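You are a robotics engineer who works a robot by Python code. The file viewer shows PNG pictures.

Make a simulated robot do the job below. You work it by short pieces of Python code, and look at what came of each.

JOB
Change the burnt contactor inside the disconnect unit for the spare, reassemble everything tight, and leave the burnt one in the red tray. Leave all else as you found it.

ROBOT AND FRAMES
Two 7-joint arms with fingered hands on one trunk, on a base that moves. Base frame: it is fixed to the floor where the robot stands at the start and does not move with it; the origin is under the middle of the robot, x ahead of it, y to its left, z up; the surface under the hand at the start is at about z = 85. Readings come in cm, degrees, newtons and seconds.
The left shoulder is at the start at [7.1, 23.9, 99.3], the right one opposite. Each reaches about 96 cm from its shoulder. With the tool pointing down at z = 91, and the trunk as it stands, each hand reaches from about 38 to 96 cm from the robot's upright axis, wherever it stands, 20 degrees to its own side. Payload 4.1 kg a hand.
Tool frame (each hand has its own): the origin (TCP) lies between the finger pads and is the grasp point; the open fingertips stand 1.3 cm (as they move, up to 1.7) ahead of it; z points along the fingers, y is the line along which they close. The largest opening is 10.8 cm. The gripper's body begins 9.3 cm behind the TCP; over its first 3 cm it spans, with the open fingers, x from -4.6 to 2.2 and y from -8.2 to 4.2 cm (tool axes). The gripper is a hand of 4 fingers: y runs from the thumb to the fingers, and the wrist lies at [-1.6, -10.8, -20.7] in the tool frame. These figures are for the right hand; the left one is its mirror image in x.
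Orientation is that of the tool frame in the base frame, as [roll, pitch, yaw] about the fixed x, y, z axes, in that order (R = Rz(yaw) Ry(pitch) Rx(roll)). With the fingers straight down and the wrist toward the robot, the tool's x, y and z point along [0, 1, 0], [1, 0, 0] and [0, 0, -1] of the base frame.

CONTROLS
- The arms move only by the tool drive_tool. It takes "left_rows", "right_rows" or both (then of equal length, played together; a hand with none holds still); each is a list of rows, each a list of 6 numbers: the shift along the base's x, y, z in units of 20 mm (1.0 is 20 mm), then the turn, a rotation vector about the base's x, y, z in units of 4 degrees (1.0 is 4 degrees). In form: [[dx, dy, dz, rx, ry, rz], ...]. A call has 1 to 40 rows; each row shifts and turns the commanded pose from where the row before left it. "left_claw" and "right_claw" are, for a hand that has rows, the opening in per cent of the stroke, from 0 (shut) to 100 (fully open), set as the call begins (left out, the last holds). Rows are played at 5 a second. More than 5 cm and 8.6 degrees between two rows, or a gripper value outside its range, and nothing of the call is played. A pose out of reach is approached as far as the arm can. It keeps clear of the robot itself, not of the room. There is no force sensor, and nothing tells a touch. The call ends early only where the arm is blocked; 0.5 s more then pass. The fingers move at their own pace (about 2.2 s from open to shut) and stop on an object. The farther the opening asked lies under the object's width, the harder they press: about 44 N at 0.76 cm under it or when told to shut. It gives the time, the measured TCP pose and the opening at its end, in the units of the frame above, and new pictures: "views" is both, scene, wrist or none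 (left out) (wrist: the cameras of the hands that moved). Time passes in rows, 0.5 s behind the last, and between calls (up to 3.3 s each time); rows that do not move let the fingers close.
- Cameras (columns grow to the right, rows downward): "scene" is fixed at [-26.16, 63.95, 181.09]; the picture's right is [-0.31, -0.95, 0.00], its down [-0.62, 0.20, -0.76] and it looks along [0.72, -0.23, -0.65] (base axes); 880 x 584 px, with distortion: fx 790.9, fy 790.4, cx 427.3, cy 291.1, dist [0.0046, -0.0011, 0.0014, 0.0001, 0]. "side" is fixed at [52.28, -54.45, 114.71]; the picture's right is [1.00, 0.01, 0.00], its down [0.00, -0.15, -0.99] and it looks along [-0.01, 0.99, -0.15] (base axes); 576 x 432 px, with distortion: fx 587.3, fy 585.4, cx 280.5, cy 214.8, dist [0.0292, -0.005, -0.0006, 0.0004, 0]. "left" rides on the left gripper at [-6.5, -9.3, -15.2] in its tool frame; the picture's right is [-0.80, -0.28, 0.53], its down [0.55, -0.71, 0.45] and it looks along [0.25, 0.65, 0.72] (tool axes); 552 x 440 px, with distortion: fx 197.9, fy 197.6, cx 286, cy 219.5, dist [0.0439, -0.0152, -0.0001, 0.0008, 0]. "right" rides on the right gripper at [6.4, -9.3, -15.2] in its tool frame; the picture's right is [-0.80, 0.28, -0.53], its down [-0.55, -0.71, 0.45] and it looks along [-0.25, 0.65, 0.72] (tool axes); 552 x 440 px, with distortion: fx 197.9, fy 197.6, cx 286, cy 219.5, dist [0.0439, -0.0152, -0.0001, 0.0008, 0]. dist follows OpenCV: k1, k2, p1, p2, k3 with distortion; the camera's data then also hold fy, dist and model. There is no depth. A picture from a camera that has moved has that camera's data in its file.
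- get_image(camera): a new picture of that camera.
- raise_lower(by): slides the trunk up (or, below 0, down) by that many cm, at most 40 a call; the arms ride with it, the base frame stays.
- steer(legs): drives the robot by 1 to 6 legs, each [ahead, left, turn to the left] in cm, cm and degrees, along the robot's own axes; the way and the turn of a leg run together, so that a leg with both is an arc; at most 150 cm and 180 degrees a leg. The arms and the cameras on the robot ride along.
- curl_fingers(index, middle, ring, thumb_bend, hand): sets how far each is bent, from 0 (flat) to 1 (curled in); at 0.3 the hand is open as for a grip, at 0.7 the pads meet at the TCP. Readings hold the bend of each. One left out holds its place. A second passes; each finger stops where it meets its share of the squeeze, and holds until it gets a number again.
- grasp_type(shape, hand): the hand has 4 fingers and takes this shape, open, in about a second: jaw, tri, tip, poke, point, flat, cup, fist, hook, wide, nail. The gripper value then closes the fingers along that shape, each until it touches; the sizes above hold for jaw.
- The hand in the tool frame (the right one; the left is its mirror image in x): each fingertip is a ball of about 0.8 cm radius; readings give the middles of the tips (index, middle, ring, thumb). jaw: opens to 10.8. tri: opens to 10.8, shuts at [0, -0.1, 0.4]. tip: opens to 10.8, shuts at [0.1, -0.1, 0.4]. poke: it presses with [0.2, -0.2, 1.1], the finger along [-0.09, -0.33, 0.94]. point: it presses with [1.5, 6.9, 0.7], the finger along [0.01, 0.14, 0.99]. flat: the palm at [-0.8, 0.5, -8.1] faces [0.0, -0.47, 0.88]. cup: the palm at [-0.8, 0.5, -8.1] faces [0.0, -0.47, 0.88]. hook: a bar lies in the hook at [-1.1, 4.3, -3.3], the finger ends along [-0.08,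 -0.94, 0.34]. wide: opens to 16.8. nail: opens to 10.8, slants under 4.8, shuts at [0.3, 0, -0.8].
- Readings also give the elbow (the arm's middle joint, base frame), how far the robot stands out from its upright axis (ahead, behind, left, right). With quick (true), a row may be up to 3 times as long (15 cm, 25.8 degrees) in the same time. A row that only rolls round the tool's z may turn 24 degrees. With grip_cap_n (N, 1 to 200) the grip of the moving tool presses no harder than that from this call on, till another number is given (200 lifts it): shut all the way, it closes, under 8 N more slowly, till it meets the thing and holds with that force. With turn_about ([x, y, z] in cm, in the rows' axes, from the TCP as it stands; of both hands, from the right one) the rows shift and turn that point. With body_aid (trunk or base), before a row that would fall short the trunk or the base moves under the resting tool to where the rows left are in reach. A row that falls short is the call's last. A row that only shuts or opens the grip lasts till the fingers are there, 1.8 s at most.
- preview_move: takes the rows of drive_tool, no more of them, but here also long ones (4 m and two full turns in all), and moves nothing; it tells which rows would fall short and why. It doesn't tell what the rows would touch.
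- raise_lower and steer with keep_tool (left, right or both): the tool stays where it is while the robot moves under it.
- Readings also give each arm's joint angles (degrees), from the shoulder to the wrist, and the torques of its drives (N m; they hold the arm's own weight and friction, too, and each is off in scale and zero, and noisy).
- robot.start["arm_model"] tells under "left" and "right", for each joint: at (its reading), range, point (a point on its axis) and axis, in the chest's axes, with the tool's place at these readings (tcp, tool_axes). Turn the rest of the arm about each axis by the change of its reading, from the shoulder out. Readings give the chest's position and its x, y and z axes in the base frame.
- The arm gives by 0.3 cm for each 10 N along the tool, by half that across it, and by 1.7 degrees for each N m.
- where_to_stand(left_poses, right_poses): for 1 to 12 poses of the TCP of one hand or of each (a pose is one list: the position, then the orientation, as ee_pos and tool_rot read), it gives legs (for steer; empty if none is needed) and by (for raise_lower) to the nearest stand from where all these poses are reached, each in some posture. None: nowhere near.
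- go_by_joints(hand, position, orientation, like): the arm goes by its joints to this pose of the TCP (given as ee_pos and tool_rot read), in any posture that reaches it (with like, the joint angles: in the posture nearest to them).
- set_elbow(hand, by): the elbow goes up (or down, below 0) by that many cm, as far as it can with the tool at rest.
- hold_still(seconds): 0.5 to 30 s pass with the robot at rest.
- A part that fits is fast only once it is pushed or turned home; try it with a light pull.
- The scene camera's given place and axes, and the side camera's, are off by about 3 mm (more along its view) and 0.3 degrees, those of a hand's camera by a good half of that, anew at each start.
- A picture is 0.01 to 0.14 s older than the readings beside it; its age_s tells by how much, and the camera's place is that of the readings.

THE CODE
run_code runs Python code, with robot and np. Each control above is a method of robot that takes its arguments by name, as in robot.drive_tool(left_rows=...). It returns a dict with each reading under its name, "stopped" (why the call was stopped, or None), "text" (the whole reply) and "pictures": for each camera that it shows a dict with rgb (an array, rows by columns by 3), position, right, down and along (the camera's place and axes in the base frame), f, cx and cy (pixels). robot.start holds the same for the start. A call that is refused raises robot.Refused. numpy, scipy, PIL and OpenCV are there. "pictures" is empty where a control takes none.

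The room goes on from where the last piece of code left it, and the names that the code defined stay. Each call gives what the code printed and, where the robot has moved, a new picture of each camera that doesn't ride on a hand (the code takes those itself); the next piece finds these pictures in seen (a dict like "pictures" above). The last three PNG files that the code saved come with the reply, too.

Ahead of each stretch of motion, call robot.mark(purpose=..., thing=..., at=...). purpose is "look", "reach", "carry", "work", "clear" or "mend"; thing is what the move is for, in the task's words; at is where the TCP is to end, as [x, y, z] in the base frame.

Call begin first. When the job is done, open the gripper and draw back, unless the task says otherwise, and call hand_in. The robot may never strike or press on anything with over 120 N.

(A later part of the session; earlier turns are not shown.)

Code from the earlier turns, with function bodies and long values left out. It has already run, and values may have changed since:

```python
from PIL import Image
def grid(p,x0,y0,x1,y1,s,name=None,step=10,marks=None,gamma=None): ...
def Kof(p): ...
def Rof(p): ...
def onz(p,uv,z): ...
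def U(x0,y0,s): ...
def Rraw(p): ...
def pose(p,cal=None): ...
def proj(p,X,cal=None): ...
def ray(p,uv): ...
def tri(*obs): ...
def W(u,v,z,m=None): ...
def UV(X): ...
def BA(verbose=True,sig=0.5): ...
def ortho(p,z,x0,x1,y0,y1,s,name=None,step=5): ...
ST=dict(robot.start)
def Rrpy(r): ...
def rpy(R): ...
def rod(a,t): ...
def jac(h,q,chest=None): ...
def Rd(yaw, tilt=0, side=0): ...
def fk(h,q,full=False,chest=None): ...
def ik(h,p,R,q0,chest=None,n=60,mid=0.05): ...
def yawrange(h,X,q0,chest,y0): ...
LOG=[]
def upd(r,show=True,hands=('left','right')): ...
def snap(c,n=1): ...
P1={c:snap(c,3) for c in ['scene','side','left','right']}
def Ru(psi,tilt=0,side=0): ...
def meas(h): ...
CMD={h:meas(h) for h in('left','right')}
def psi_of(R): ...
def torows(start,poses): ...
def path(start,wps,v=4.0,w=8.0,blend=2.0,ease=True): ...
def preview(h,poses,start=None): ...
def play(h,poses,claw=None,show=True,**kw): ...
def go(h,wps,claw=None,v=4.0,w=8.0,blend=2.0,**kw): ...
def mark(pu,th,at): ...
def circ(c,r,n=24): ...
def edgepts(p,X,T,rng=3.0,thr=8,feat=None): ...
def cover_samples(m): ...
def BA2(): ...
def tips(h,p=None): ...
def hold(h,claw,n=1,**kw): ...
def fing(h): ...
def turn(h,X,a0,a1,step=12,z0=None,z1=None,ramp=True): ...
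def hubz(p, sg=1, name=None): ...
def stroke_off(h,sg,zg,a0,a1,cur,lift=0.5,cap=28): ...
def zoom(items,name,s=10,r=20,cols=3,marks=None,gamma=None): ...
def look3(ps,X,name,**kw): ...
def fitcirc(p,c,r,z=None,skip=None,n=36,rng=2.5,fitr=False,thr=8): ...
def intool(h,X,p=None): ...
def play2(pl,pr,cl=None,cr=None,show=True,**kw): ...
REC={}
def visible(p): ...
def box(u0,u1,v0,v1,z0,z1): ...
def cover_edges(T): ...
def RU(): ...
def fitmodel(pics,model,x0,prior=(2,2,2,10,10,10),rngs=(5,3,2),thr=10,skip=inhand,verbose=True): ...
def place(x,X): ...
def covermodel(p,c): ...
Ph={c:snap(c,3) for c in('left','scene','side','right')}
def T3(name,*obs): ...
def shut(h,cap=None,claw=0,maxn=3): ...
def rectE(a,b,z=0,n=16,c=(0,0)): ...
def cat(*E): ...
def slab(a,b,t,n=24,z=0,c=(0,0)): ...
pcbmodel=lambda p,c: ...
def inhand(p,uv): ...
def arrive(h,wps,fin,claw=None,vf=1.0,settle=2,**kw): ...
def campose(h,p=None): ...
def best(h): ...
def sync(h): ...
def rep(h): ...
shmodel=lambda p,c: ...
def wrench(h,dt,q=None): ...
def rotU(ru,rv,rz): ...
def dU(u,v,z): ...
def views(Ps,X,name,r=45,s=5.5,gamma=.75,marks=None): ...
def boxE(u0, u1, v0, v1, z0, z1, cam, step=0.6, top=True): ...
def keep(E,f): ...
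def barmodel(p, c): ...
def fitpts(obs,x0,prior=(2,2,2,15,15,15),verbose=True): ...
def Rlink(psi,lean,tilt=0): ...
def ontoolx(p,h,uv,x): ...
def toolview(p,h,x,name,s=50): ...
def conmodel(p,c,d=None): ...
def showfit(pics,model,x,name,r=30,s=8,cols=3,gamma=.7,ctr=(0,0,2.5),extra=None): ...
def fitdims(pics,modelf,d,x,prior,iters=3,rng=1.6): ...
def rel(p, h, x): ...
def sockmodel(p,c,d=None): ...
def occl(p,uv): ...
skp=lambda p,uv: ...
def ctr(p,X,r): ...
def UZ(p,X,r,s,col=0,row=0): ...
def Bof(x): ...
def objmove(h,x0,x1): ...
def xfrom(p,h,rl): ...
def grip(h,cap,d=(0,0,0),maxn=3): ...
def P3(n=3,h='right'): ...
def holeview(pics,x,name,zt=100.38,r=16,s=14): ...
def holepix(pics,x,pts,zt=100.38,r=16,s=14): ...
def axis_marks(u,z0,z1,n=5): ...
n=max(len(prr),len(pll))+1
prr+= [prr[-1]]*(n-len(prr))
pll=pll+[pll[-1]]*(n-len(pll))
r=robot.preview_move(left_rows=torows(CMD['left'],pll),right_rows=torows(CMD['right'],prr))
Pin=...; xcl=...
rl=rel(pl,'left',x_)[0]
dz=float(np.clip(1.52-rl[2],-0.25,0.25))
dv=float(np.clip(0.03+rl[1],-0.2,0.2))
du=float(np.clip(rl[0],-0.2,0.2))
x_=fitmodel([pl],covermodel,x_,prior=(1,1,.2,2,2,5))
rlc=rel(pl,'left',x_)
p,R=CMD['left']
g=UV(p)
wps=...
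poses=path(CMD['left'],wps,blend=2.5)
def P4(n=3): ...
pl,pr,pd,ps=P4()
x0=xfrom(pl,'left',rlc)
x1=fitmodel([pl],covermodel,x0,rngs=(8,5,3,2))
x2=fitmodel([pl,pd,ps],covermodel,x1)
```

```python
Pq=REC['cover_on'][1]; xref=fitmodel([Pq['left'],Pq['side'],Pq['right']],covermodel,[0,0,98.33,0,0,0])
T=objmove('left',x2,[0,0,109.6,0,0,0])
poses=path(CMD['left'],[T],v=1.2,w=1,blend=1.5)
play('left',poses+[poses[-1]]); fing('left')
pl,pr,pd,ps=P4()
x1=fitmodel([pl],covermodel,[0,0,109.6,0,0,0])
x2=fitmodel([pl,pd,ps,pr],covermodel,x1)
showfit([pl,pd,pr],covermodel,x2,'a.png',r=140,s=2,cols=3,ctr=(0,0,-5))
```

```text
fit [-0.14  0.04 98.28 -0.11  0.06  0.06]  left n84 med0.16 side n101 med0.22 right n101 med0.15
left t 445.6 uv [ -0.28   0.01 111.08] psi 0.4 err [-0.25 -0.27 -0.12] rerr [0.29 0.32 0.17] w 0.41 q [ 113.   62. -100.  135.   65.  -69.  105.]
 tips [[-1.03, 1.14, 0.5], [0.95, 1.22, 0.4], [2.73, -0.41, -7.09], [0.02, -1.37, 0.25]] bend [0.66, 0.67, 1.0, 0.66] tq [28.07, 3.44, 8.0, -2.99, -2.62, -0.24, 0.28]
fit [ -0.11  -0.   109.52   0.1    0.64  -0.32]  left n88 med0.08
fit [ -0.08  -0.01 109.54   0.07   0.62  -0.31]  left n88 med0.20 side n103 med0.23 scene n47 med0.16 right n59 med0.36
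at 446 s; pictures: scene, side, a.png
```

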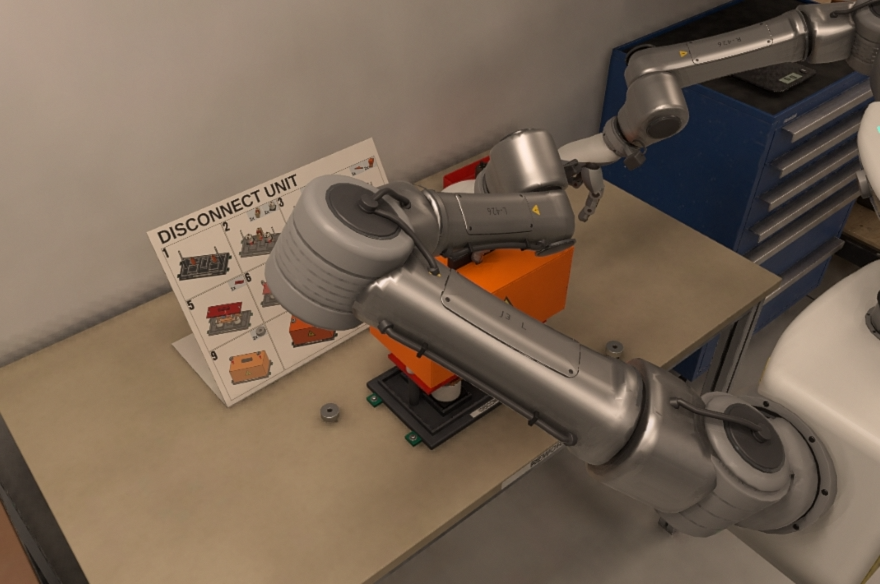

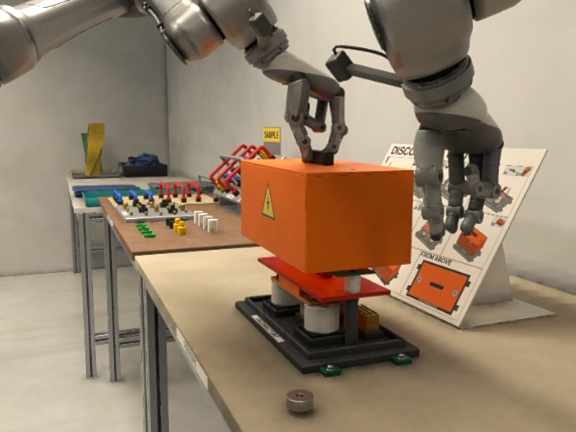

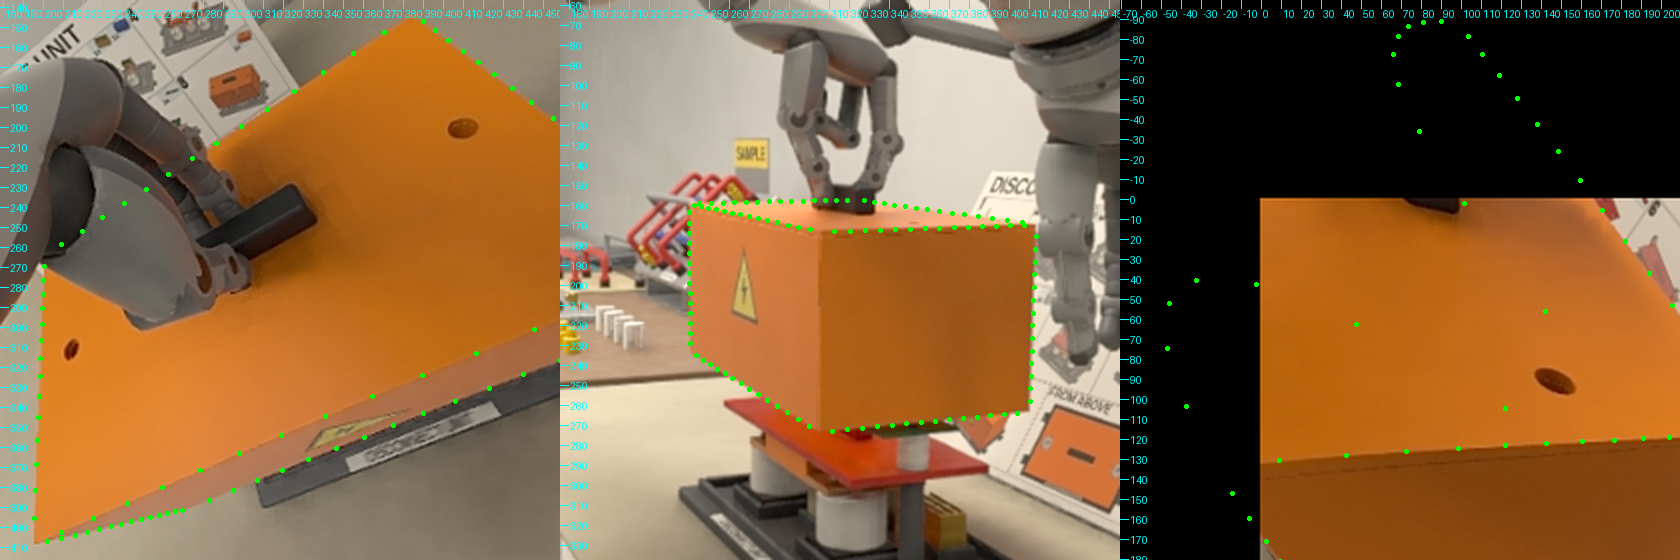

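```python
tq_free=np.array(ST['left_joint torques'])
T=objmove('left',x2,[0.0,0.03,101.3,0,0,0])
p,R=CMD['left']; Tm=(T[0]+dU(0,0,6.8),T[1])
poses=path(CMD['left'],[Tm+(1.0,),T+(1.3,)],blend=1.5)
play('left',poses+[poses[-1]]); fing('left')
print('F',wrench('left',np.array(ST['left_joint torques'])-tq_free)[:2])
pl,pr,pd,ps=P4()
x1=fitmodel([pl],covermodel,[0,0,101.3,0,0,0])
x2=fitmodel([pl,pd,ps,pr],covermodel,x1)
holeview([pl,pd,pr],x2,'a.png')
```

```text
left t 448.1 uv [  0.01  -0.06 103.81] psi 0.9 err [-0.03 -0.38  0.84] rerr [ 0.07 -0.4   0.27] w 0.49 q [ 105.   58. -104.  136.   52.  -69.  113.]
 tips [[-1.03, 1.14, 0.5], [0.87, 1.06, 0.39], [2.73, -0.41, -7.09], [-0.03, -1.49, 0.32]] bend [0.67, 0.68, 1.0, 0.65] tq [15.96, 0.36, 1.86, -0.75, 0.85, 0.38, 0.11]
F (array([  0.13,  -0.56, -20.4 ]), array([-0.14, -0.07,  0.05]))
fit [  0.19  -0.11 102.31   0.14   0.08   0.3 ]  left n87 med0.09
fit [  0.19  -0.13 102.35   0.12  -0.02   0.2 ]  left n88 med0.23 side n106 med0.21 scene n49 med0.48 right n70 med0.20
holes [array([-11.03,  -0.17, 102.34]), array([ 11.41,  -0.09, 102.35])]
at 448 s; pictures: scene, side, a.png
```

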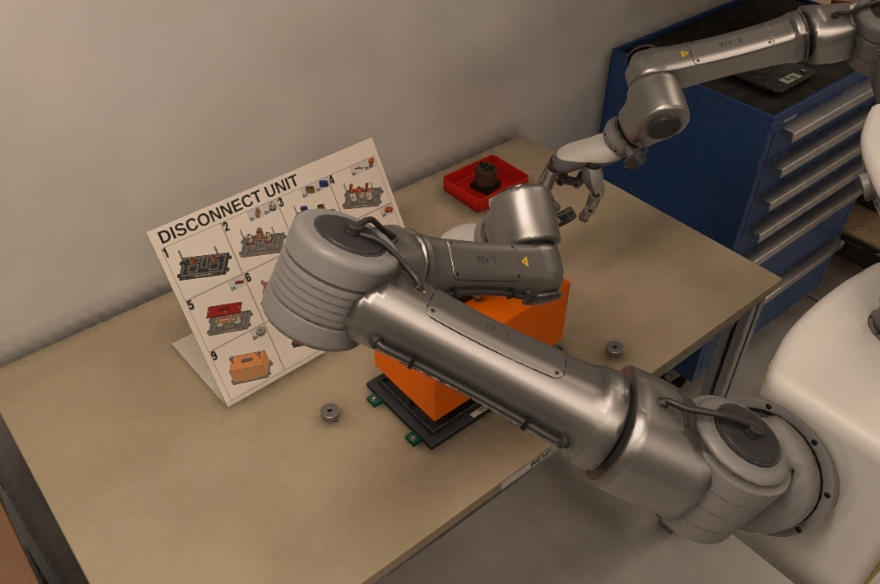

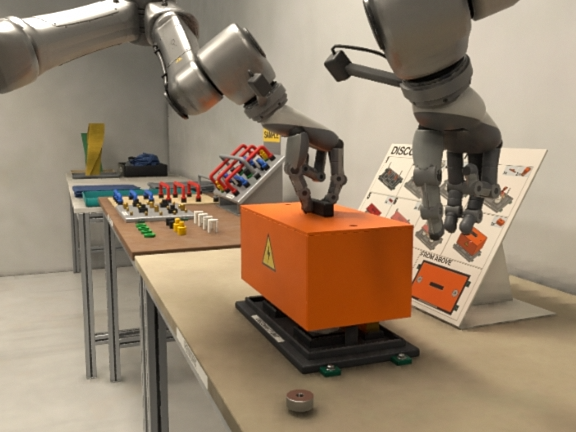

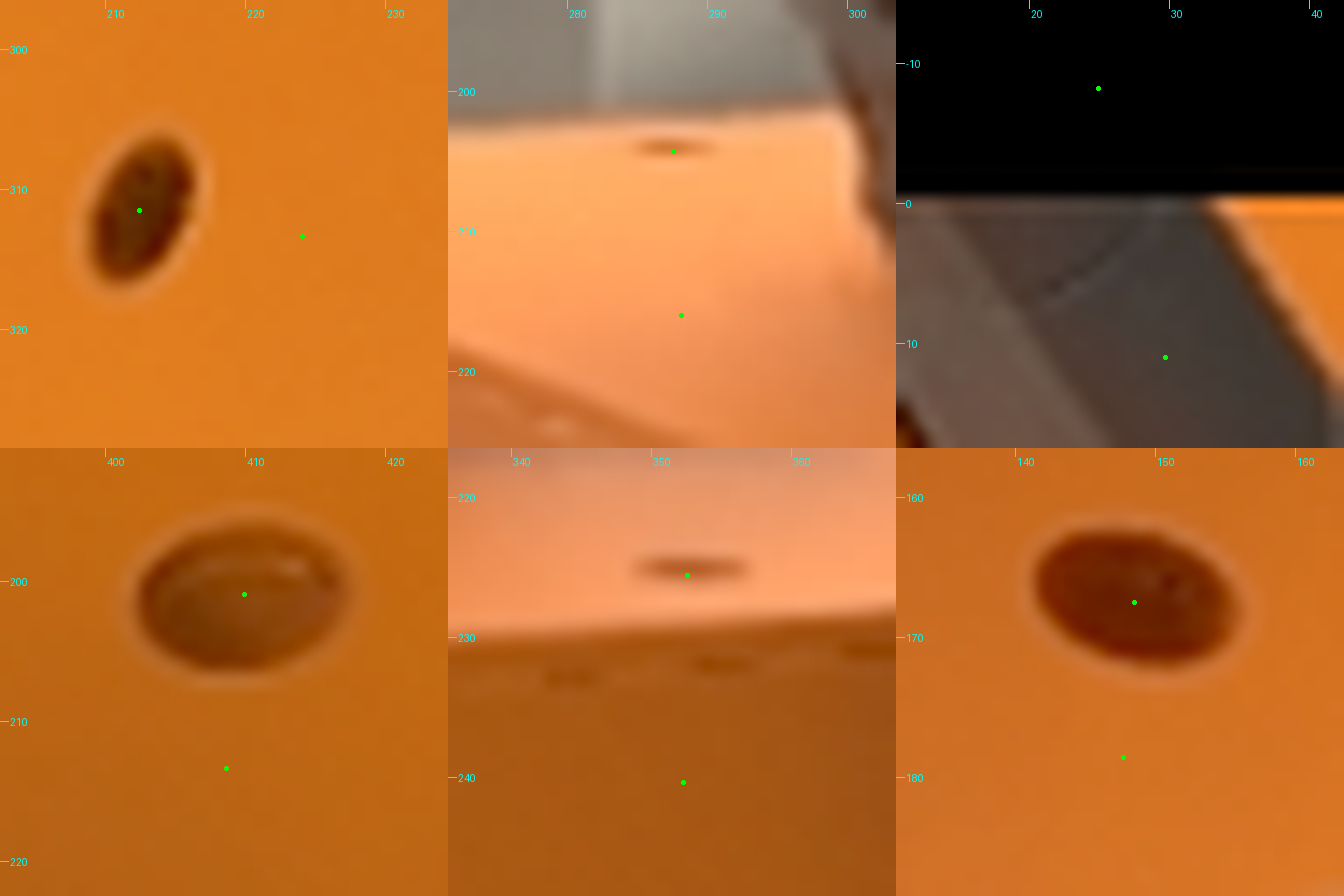

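```python
mark('mend','cover',W(-0.15,0.1,104.1))
p,R=CMD['left']
p2=p+dU(0,0,1.3)
play('left',[(p+dU(0,0,0.6),R),(p+dU(0,0,1.15),R),(p2+dU(-0.1,0.06,0),R),(p2+dU(-0.17,0.11,0),R)]); fing('left')
print('F',wrench('left',np.array(ST['left_joint torques'])-tq_free)[:2])
pl,pr,pd,ps=P4()
x1=fitmodel([pl],covermodel,[0,0,102.6,0,0,0])
x2=fitmodel([pl,pd,ps,pr],covermodel,x1)
holeview([pl,pd,pr],x2,'a.png',zt=x2[2])
Pq=REC['cover_on'][1]
SL,SR=W(-11.22,0,100.38),W(11.22,0,100.38)
zoom([(Pq['left'],proj(Pq['left'],SL)[0]),(Pq['left'],proj(Pq['left'],SR)[0]),(Pin['right'],proj(Pin['right'],SR)[0]),(Pin['right'],proj(Pin['right'],SL)[0])],'b.png',r=18,s=12,cols=4,gamma=.75,marks=np.vstack([axis_marks(-11.22,98.38,100.38,3),axis_marks(11.22,98.38,100.38,3),circ(SR,0.35,8),circ(SL,0.35,8)]))
```

```text
left t 449.4 uv [ -0.16   0.12 104.26] psi 0.8 err [-0.03 -0.31 -0.01] rerr [-0.08  0.2   0.21] w 0.45 q [ 105.   59. -103.  136.   53.  -69.  112.]
 tips [[-1.03, 1.14, 0.5], [0.84, 1.19, 0.39], [2.73, -0.41, -7.09], [-0.03, -1.49, 0.32]] bend [0.66, 0.68, 1.0, 0.65] tq [29.2, 3.14, 8.02, -2.42, -2.62, -0.36, 0.33]
F (array([-0.48, -1.83,  1.64]), array([0.04, 0.01, 0.08]))
fit [  0.     0.15 102.68  -0.46   0.06   0.1 ]  left n83 med0.07
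fit [  0.03   0.1  102.68  -0.36   0.05  -0.02]  left n81 med0.33 side n105 med0.37 scene n49 med0.42 right n70 med0.24
holes [array([-11.19,   0.1 , 102.68]), array([ 11.25,   0.09, 102.67])]
at 449 s; pictures: scene, side, a.png, b.png
```

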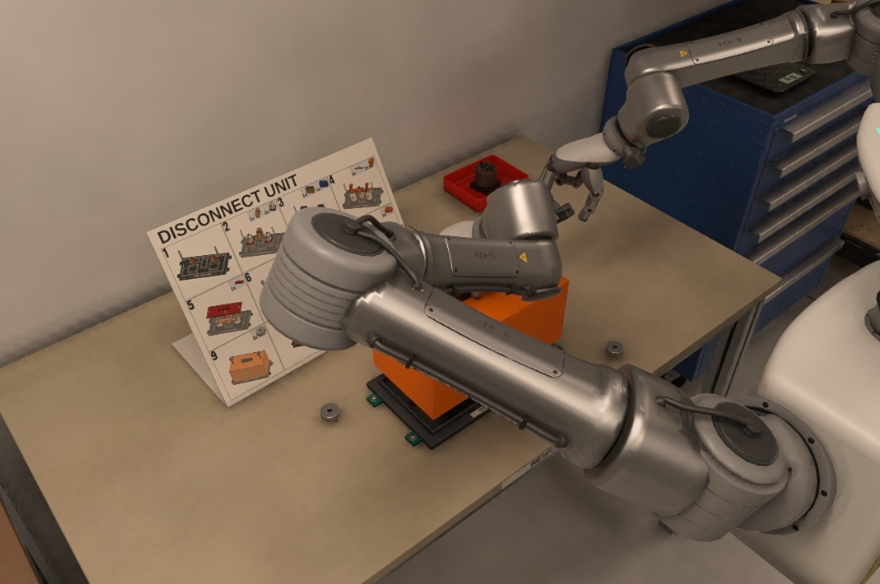

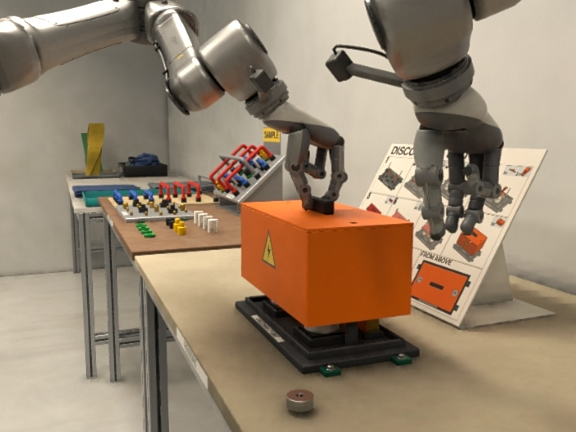

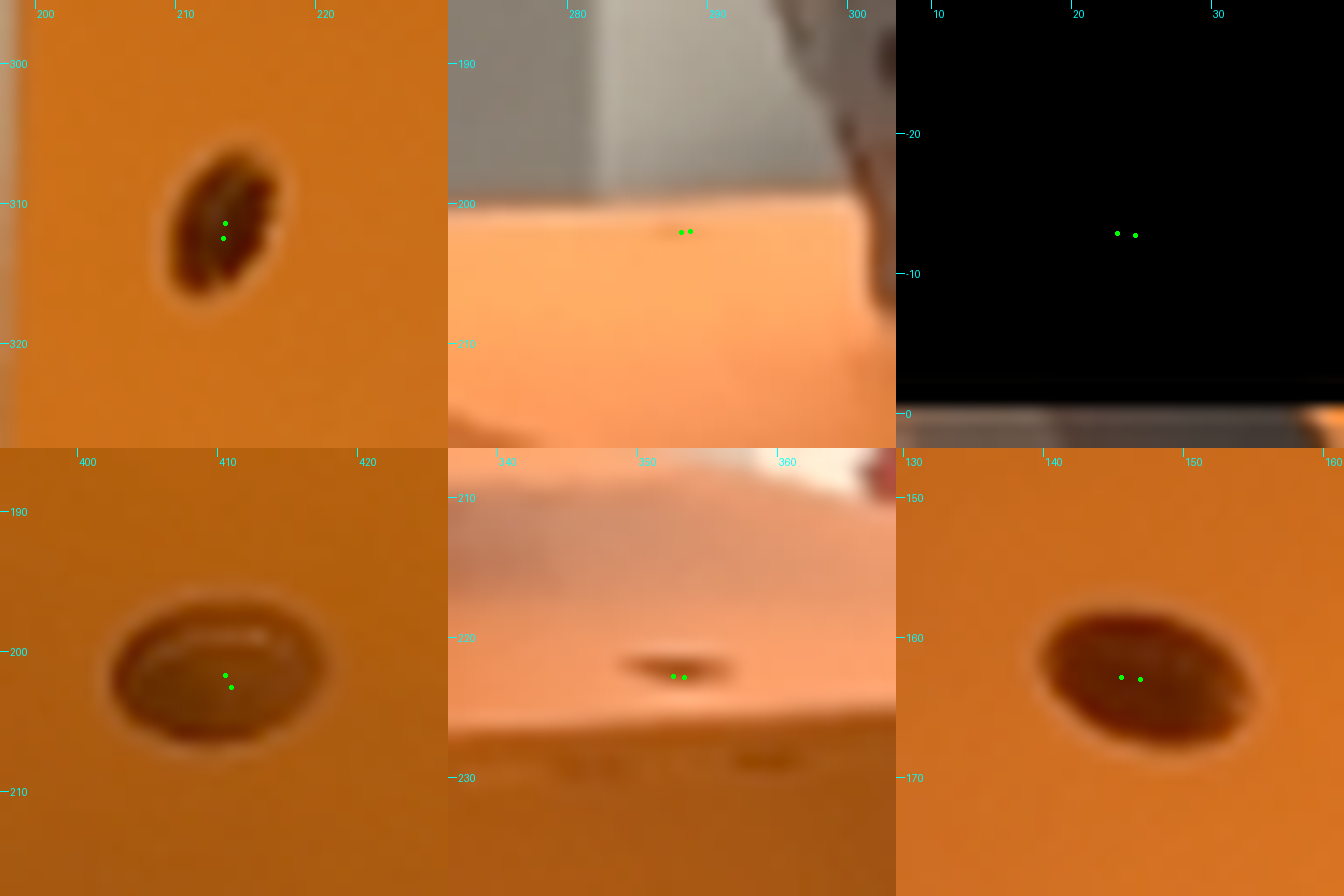

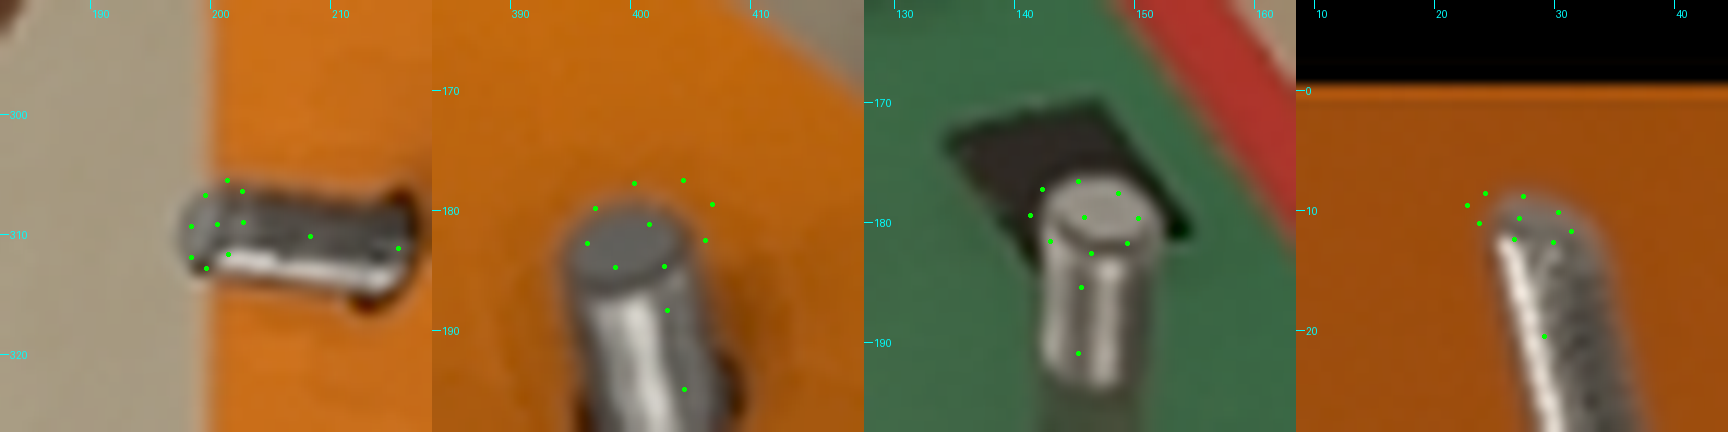

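```python
mark('carry','cover',W(-0.15,0.1,99.9))
tq_free=np.array(ST['left_joint torques'])
p,R=CMD['left']
play('left',[(p+dU(-0.03,0.0,-z),R) for z in (0.15,0.35,0.55,0.75,0.95)]); fing('left')
print('F',wrench('left',np.array(ST['left_joint torques'])-tq_free)[:2])
pl,pr,pd,ps=P4()
x1=fitmodel([pl],covermodel,[0,0,101.9,0,0,0])
x2=fitmodel([pl,pd,ps,pr],covermodel,x1)
holeview([pl,pd,pr],x2,'a.png',zt=x2[2])
```

```text
left t 450.9 uv [ -0.36   0.1  103.3 ] psi 0.8 err [-0.2  -0.33 -0.02] rerr [-0.07  0.18  0.22] w 0.45 q [ 104.   59. -104.  136.   52.  -69.  112.]
 tips [[-1.03, 1.14, 0.5], [0.84, 1.19, 0.39], [2.73, -0.41, -7.09], [-0.03, -1.49, 0.32]] bend [0.66, 0.68, 1.0, 0.65] tq [29.16, 4.92, 8.05, -1.7, -2.65, -0.3, 0.36]
F (array([-1.46, -2.12,  1.8 ]), array([ 0.01, -0.14, -0.01]))
fit [ -0.14  -0.09 101.69  -0.43   0.15   0.08]  left n84 med0.08
fit [ -0.08  -0.07 101.83  -0.45  -0.06   0.17]  left n72 med0.24 side n103 med0.31 scene n50 med0.45 right n51 med0.29
holes [array([-11.3 ,  -0.1 , 101.82]), array([ 11.14,  -0.04, 101.84])]
at 451 s; pictures: scene, side, a.png
```

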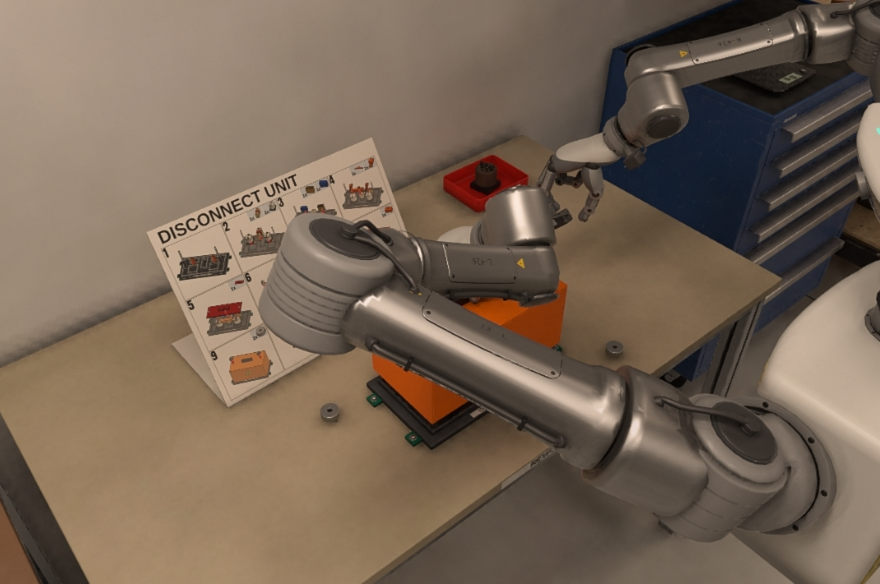

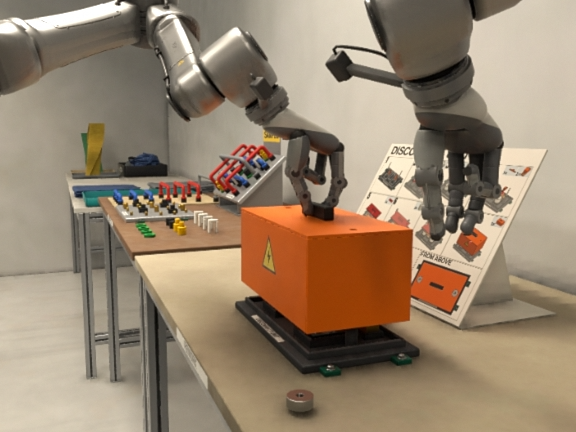

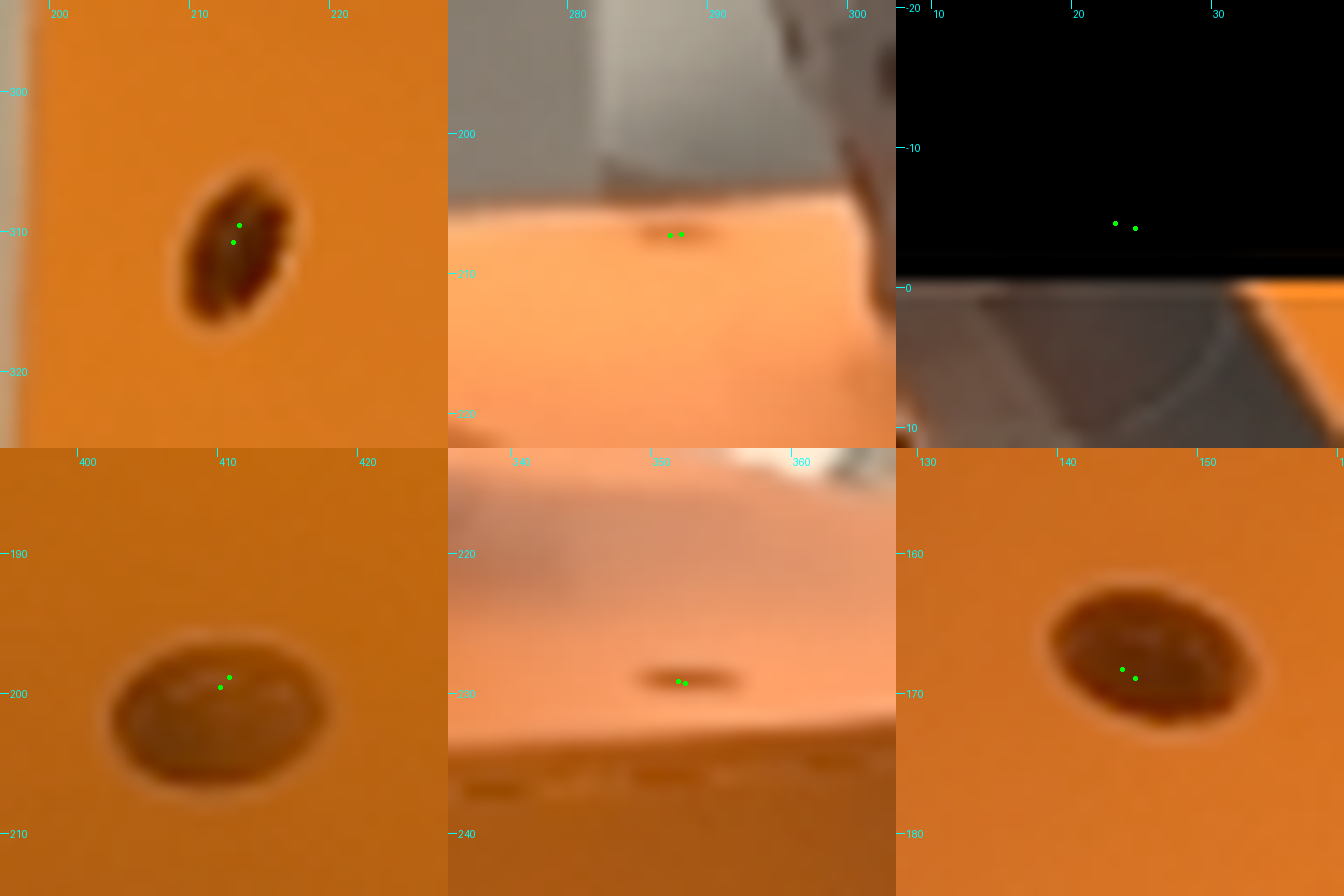

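```python
p,R=CMD['left']; R2=rotU(0.3,0,-0.1)@R
play('left',[(p+dU(0.03,0.05,-z),R2) for z in (0.3,0.8,1.3,1.8,2.2,2.45)]); fing('left')
print('F',wrench('left',np.array(ST['left_joint torques'])-tq_free)[:2])
pl,pr,pd,ps=P4()
x1=fitmodel([pl],covermodel,[0,0,99.4,0,0,0])
x2=fitmodel([pl,pd,ps,pr],covermodel,x1)
zoom([(pd,proj(pd,W(9,-2,88))[0]),(pr,proj(pr,W(13,0,88))[0]),(ps,proj(ps,W(-11,-4,87))[0])],'a.png',r=70,s=4,cols=3,gamma=.6)
```

```text
left t 452.6 uv [ -0.3    0.18 100.85] psi 0.9 err [-0.16 -0.3  -0.02] rerr [0.11 0.02 0.4 ] w 0.45 q [ 101.   57. -106.  135.   46.  -70.  115.]
 tips [[-1.03, 1.14, 0.5], [0.84, 1.19, 0.39], [2.73, -0.41, -7.09], [-0.03, -1.49, 0.32]] bend [0.66, 0.68, 1.0, 0.65] tq [30.16, 5.04, 7.71, -1.11, -2.53, -0.35, 0.34]
F (array([-2.46, -4.05,  3.3 ]), array([ 0.  , -0.15,  0.01]))
fit [-0.19  0.03 99.27 -0.05  0.08 -0.03]  left n87 med0.09
fit [ 0.05  0.08 99.22 -0.05  0.05  0.23]  left n61 med0.26 side n109 med0.21 scene n59 med0.29 right n72 med0.28
at 453 s; pictures: scene, side, a.png
```

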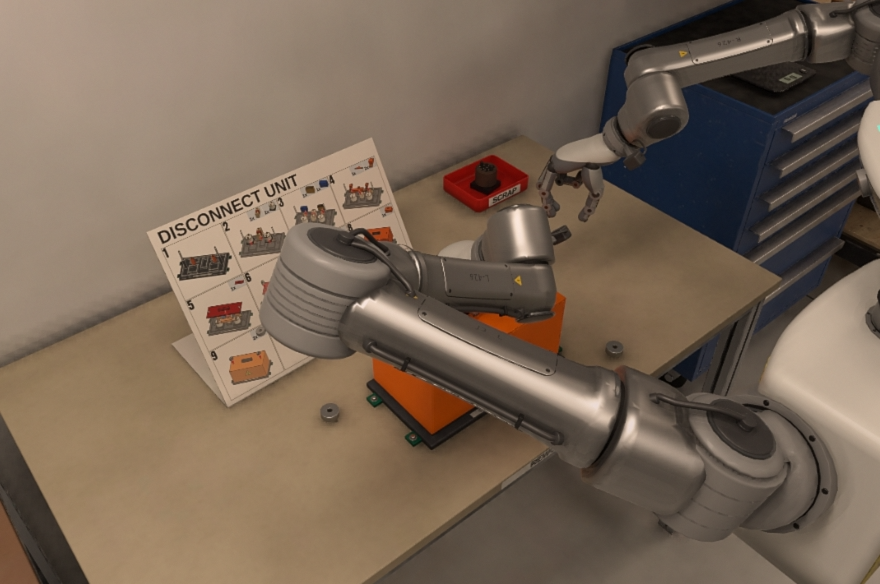

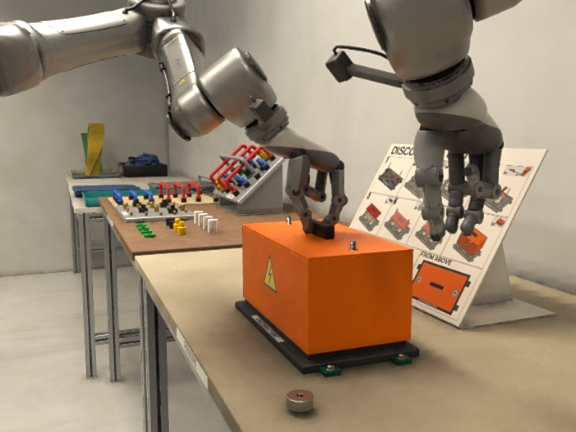

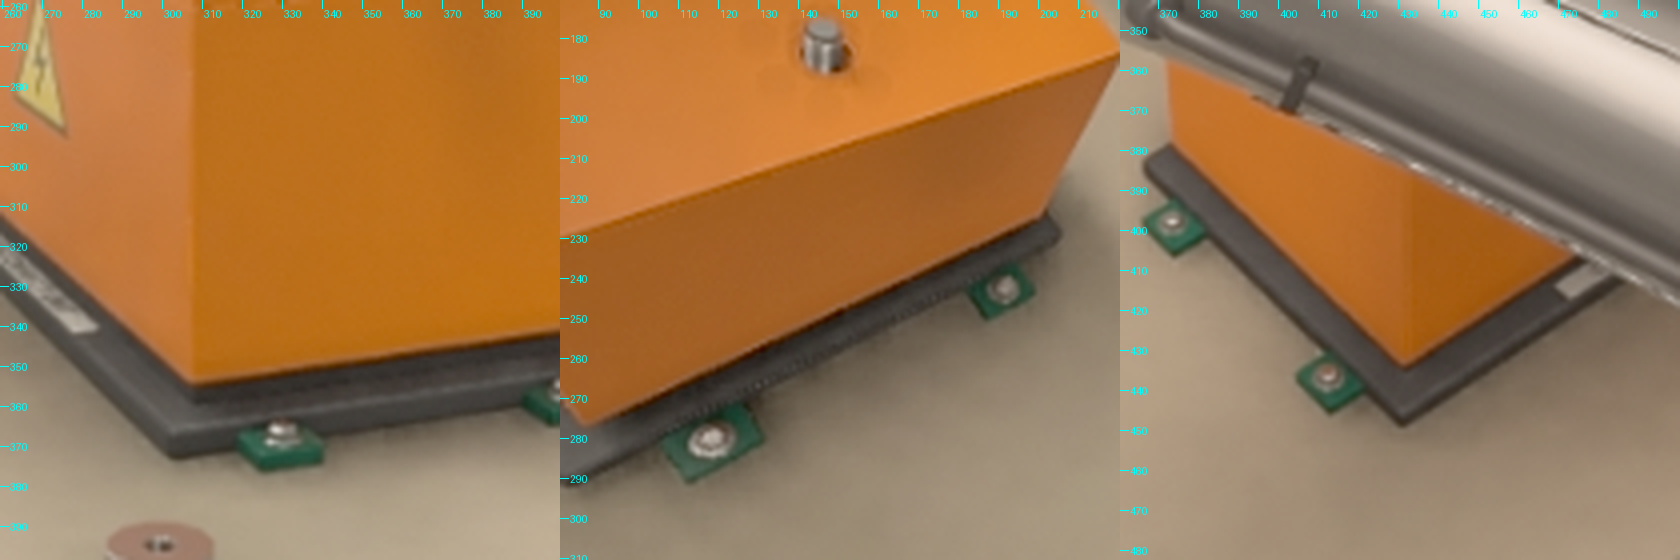

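```python
tq_free=np.array(ST['left_joint torques'])
p,R=CMD['left']
play('left',[(p+dU(0.0,-0.02,-z),R) for z in (0.2,0.45,0.7,0.9,1.05,1.12)]); fing('left')
print('F',wrench('left',np.array(ST['left_joint torques'])-tq_free)[:2])
pl,pr,pd,ps=P4()
x1=fitmodel([pl],covermodel,[0,0,98.3,0,0,0])
x2=fitmodel([pd,ps,pr],covermodel,x1)
print(type(P1),list(P1.keys()))
fitmodel([P1['side'],P1['scene']],covermodel,x1); fitmodel([pd,ps],covermodel,x1)
zoom([(P_,proj(P_,W(9,-2,92))[0]) for P_ in (pd,P1['side'])],'a.png',r=85,s=4.5,cols=2,gamma=.6)
```

```text
left t 454.3 uv [-0.33  0.21 99.91] psi 0.9 err [-0.2  -0.26  0.17] rerr [0.09 0.01 0.4 ] w 0.45 q [ 100.   57. -106.  135.   45.  -70.  115.]
 tips [[-1.03, 1.14, 0.5], [0.84, 1.19, 0.39], [2.73, -0.41, -7.09], [-0.03, -1.49, 0.32]] bend [0.66, 0.68, 1.0, 0.65] tq [28.44, 4.89, 7.23, -1.15, -2.05, -0.48, 0.2]
F (array([-0.8 , -0.02, -1.97]), array([-0.04,  0.05, -0.05]))
fit [-0.07  0.09 98.31 -0.24  0.06 -0.01]  left n82 med0.07
fit [-0.09  0.13 98.34 -0.23  0.02  0.1 ]  side n106 med0.18 scene n60 med0.32 right n74 med0.13
<class 'dict'> ['scene', 'side', 'left', 'right']
fit [ 0.02  0.01 98.32 -0.05 -0.02 -0.03]  side n109 med0.14 scene n86 med0.14
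fit [-0.06  0.09 98.34 -0.21  0.01 -0.01]  side n108 med0.12 scene n61 med0.32
at 454 s; pictures: scene, side, a.png
```

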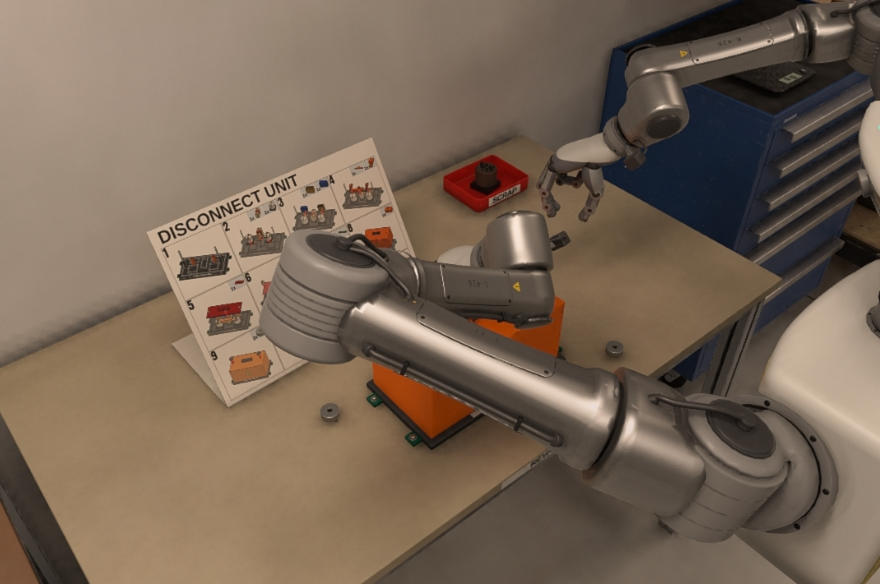

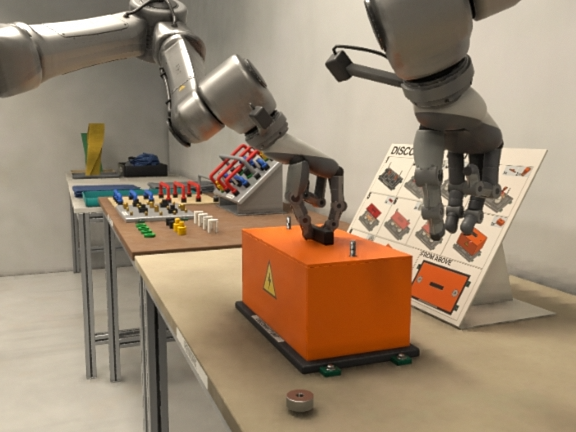

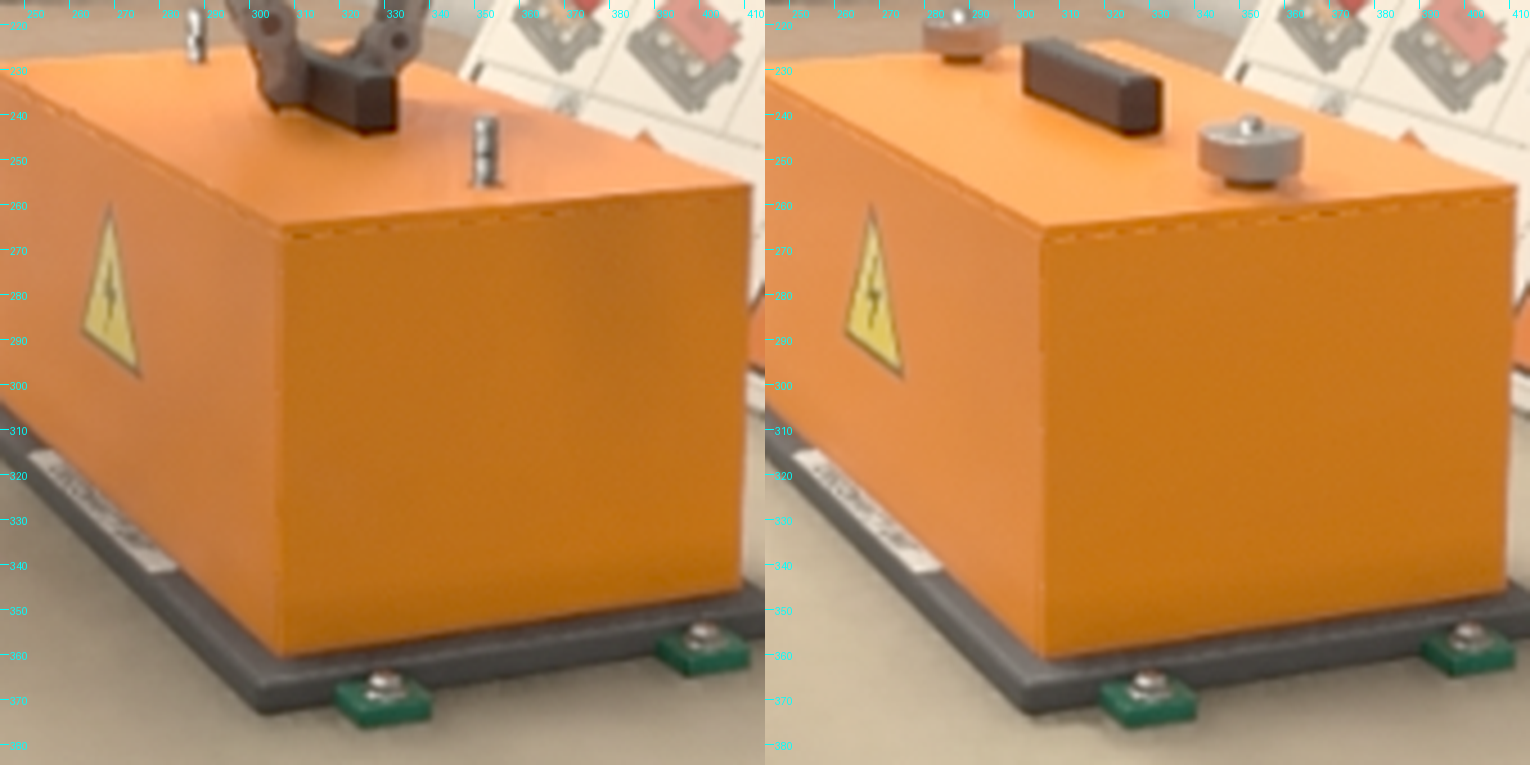

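```python
for L in LOG:
    if 'right_fingertips' in L and L['time_s']<100:
        h='right' if L['time_s']<86 else 'left'
        print(L['time_s'],h[0],UV(L[h+'_ee_pos']).round(2),round(psi_of(Rrpy(L[h+'_tool_rot']))),L[h+'_grip_width'], np.round(L[h+'_joint angles']).astype(int), np.round(L[h+'_joint torques'],2), L.get(h+" joints allow a turn about the tool's z of"))
```

```text
2.9 r [ 29.69  -0.11 128.53] -21 10.74 [ 113   37  -67   67 -101   90 -126] [22.7   7.4   9.23 -3.43 -0.16 -0.1  -0.18] None
4.9 r [  6.68  10.14 128.84] 0 10.74 [ 113   37  -67   67 -101   90 -126] [21.96  7.89  8.83 -3.3  -0.22 -0.19 -0.13] None
5.8 r [  6.9   10.25 128.9 ] 0 10.54 [ 113   37  -67   67 -101   90 -126] [22.51  7.32  8.3  -3.68 -0.25 -0.24 -0.26] None
11.0 r [ 11.39  -0.02 103.88] -145 4.71 [ 110   23 -114   61  -43  105   10] [23.93  8.73  6.77 -4.68  0.49  1.02 -0.18] [170.0, -200.0]
12.2 r [11.05  0.06 99.93] -145 4.71 [ 108   21 -117   61  -43  101   10] [23.65  8.58  6.59 -4.65  0.5   1.08 -0.13] [240.0, -190.0]
13.7 r [11.02  0.09 99.94] -145 2.13 [ 108   21 -117   61  -43  102   10] [24.48  8.88  6.77 -5.47  0.57  0.8  -0.19] [240.0, -190.0]
17.6 r [ 11.38   0.2  100.03] 45 1.59 [ 113   50 -114  105  -91   26 -142] [19.34  2.19 10.54 -1.97  0.93 -1.57  0.08] [0.0, 0.0]
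18.3 r [ 11.55   0.07 100.07] 45 1.5 [ 113   50 -114  105  -90   26 -144] [24.4   4.79 12.79 -3.12  1.15 -1.89  0.09] [0.0, 0.0]
20.0 r [11.3   0.11 99.89] 45 4.66 [ 113   50 -114  105  -90   26 -144] [20.21  4.37  8.65 -4.01  0.22 -0.38 -0.16] [0.0, 0.0]
23.3 r [ 11.31  -0.05 100.17] -145 4.44 [ 109   21 -118   62  -41  101    9] [23.57  8.85  6.34 -5.37  0.62  1.21 -0.22] [240.0, -180.0]
25.3 r [ 11.29  -0.03 100.13] 84 4.44 [ 112   49 -127  101  -13   25  106] [20.67  5.34  8.4  -3.73  0.38  0.09 -0.2 ] [110.0, -320.0]
27.0 r [11.29  0.13 99.95] 85 1.96 [ 112   49 -127  101  -13   25  106] [22.08  4.49  8.75 -3.83  0.61  0.13 -0.1 ] [110.0, -320.0]
32.4 r [ 11.28   0.03 100.21] 45 1.7 [ 113   50 -115  105  -89   25 -144] [20.39  6.18  9.2  -5.7   0.   -0.61 -0.24] [0.0, 0.0]
33.3 r [ 11.31  -0.04 100.26] 45 1.73 [ 113   50 -115  105  -89   25 -145] [25.17  9.42 11.05 -6.16  0.18 -0.77 -0.12] [0.0, 0.0]
34.4 r [ 11.37   0.01 100.24] 45 3.96 [ 113   50 -115  105  -89   25 -144] [20.68  4.96  8.14 -3.73  0.21 -0.32 -0.1 ] [0.0, 0.0]
38.1 r [ 11.25  -0.2  100.35] 85 4.59 [ 111   49 -125  100  -16   26  108] [22.02  5.16  8.22 -3.52  0.37  0.19 -0.2 ] [110.0, -320.0]
40.0 r [ 11.27  -0.1  100.35] 85 1.8 [ 111   50 -125  100  -16   26  108] [21.34  5.02  8.72 -3.42  0.46  0.3  -0.1 ] [110.0, -320.0]
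45.3 r [ 11.24  -0.11 100.55] 45 1.66 [ 112   51 -112  105  -90   27 -145] [24.33  8.48 11.67 -6.28  0.19 -0.56 -0.2 ] [360.0, 0.0]
46.4 r [ 11.28  -0.06 100.34] 45 3.93 [ 112   51 -112  105  -90   27 -144] [20.33  4.63  8.93 -3.83  0.26 -0.34 -0.15] [360.0, 0.0]
50.1 r [ 11.33  -0.13 100.27] 85 4.64 [ 109   50 -121   99  -23   28  114] [20.33  6.07  9.28 -3.51  0.51 -0.04 -0.22] [40.0, -320.0]
51.6 r [ 11.34  -0.11 100.22] 85 2.3 [ 108   50 -121   99  -23   28  114] [21.06  5.08  9.55 -3.6   0.58  0.08 -0.18] [40.0, -320.0]
56.9 r [ 11.15  -0.1  100.55] 45 1.76 [ 109   52 -108  105  -92   30 -144] [24.06  8.16 11.74 -5.37  0.23 -0.53 -0.19] [360.0, 0.0]
58.0 r [ 11.3   -0.05 100.31] 45 4.03 [ 109   52 -108  105  -92   30 -144] [20.66  4.32  9.   -3.39  0.16 -0.42 -0.11] [360.0, 0.0]
61.7 r [ 11.15  -0.06 100.56] 85 4.65 [ 108   50 -120   99  -24   28  115] [20.65  5.02  8.89 -3.47  0.5  -0.03 -0.2 ] [40.0, -320.0]
64.6 r [ 11.34   0.02 100.49] 86 1.83 [ 108   50 -120   98  -24   28  114] [22.8   4.31  9.48 -4.44  0.78 -0.63 -0.21] [40.0, -320.0]
69.7 r [ 11.24  -0.09 101.16] 46 1.83 [ 109   52 -107  105  -91   31 -146] [20.08  6.13  8.92 -3.98  0.22 -0.07 -0.26] [360.0, 0.0]
73.9 r [ 22.6  -11.96  87.85] 10 1.81 [  96   53 -110  136 -143   66  -68] [17.43  4.63  7.31 -0.06 -0.45  0.62 -0.18] [300.0, -130.0]
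75.0 r [ 22.41 -11.99  86.56] 10 1.86 [  95   52 -110  136 -145   68  -68] [16.79  3.82  6.91  0.62 -0.36  0.44 -0.22] [300.0, -130.0]
76.5 r [ 22.39 -12.    86.53] 10 4.6 [  95   52 -110  136 -145   68  -68] [17.34  4.5   6.84  0.11 -0.39  0.57 -0.17] [300.0, -130.0]
77.4 r [ 22.39 -11.99  86.54] 10 4.65 [  95   52 -110  136 -145   68  -68] [16.99  4.62  6.94  0.19 -0.46  0.55 -0.16] None
83.6 r [ 26.78  -6.95 105.55] 25 4.65 [ 125   76 -121  127 -102   38 -123] [14.64 -2.77  8.21 -4.   -0.1  -0.07 -0.12] [320.0, -10.0]
85.0 r [ 26.79  -6.92 105.54] 25 4.65 [ 125   76 -121  127 -102   38 -123] [14.75 -1.9   7.94 -4.36 -0.01 -0.16 -0.19] None
86.9 l [-11.    -0.12  99.76] 130 1.65 [ 100   47  -96  102  117 -106 -160] [33.88  7.38  6.4  -3.23 -3.19 -1.09  0.63] [20.0, -170.0]
92.5 l [-11.16  -0.02 100.04] 90 1.66 [ 115   47 -116  118  101  -88  172] [32.18  4.34  6.8  -4.11 -2.88 -0.24  0.57] [140.0, -40.0]
94.3 l [-11.15   0.01 100.06] 90 4.7 [ 115   47 -116  118  101  -89  172] [29.38  4.11  5.07 -2.55 -1.25 -0.72  0.27] [140.0, -40.0]
98.7 l [-11.17   0.13 100.24] 130 4.66 [ 100   47  -96  102  117 -106 -159] [31.69  4.71  6.77 -2.39 -0.86 -0.64  0.27] [20.0, -170.0]
at 454 s; pictures: none, as the robot has not moved
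```

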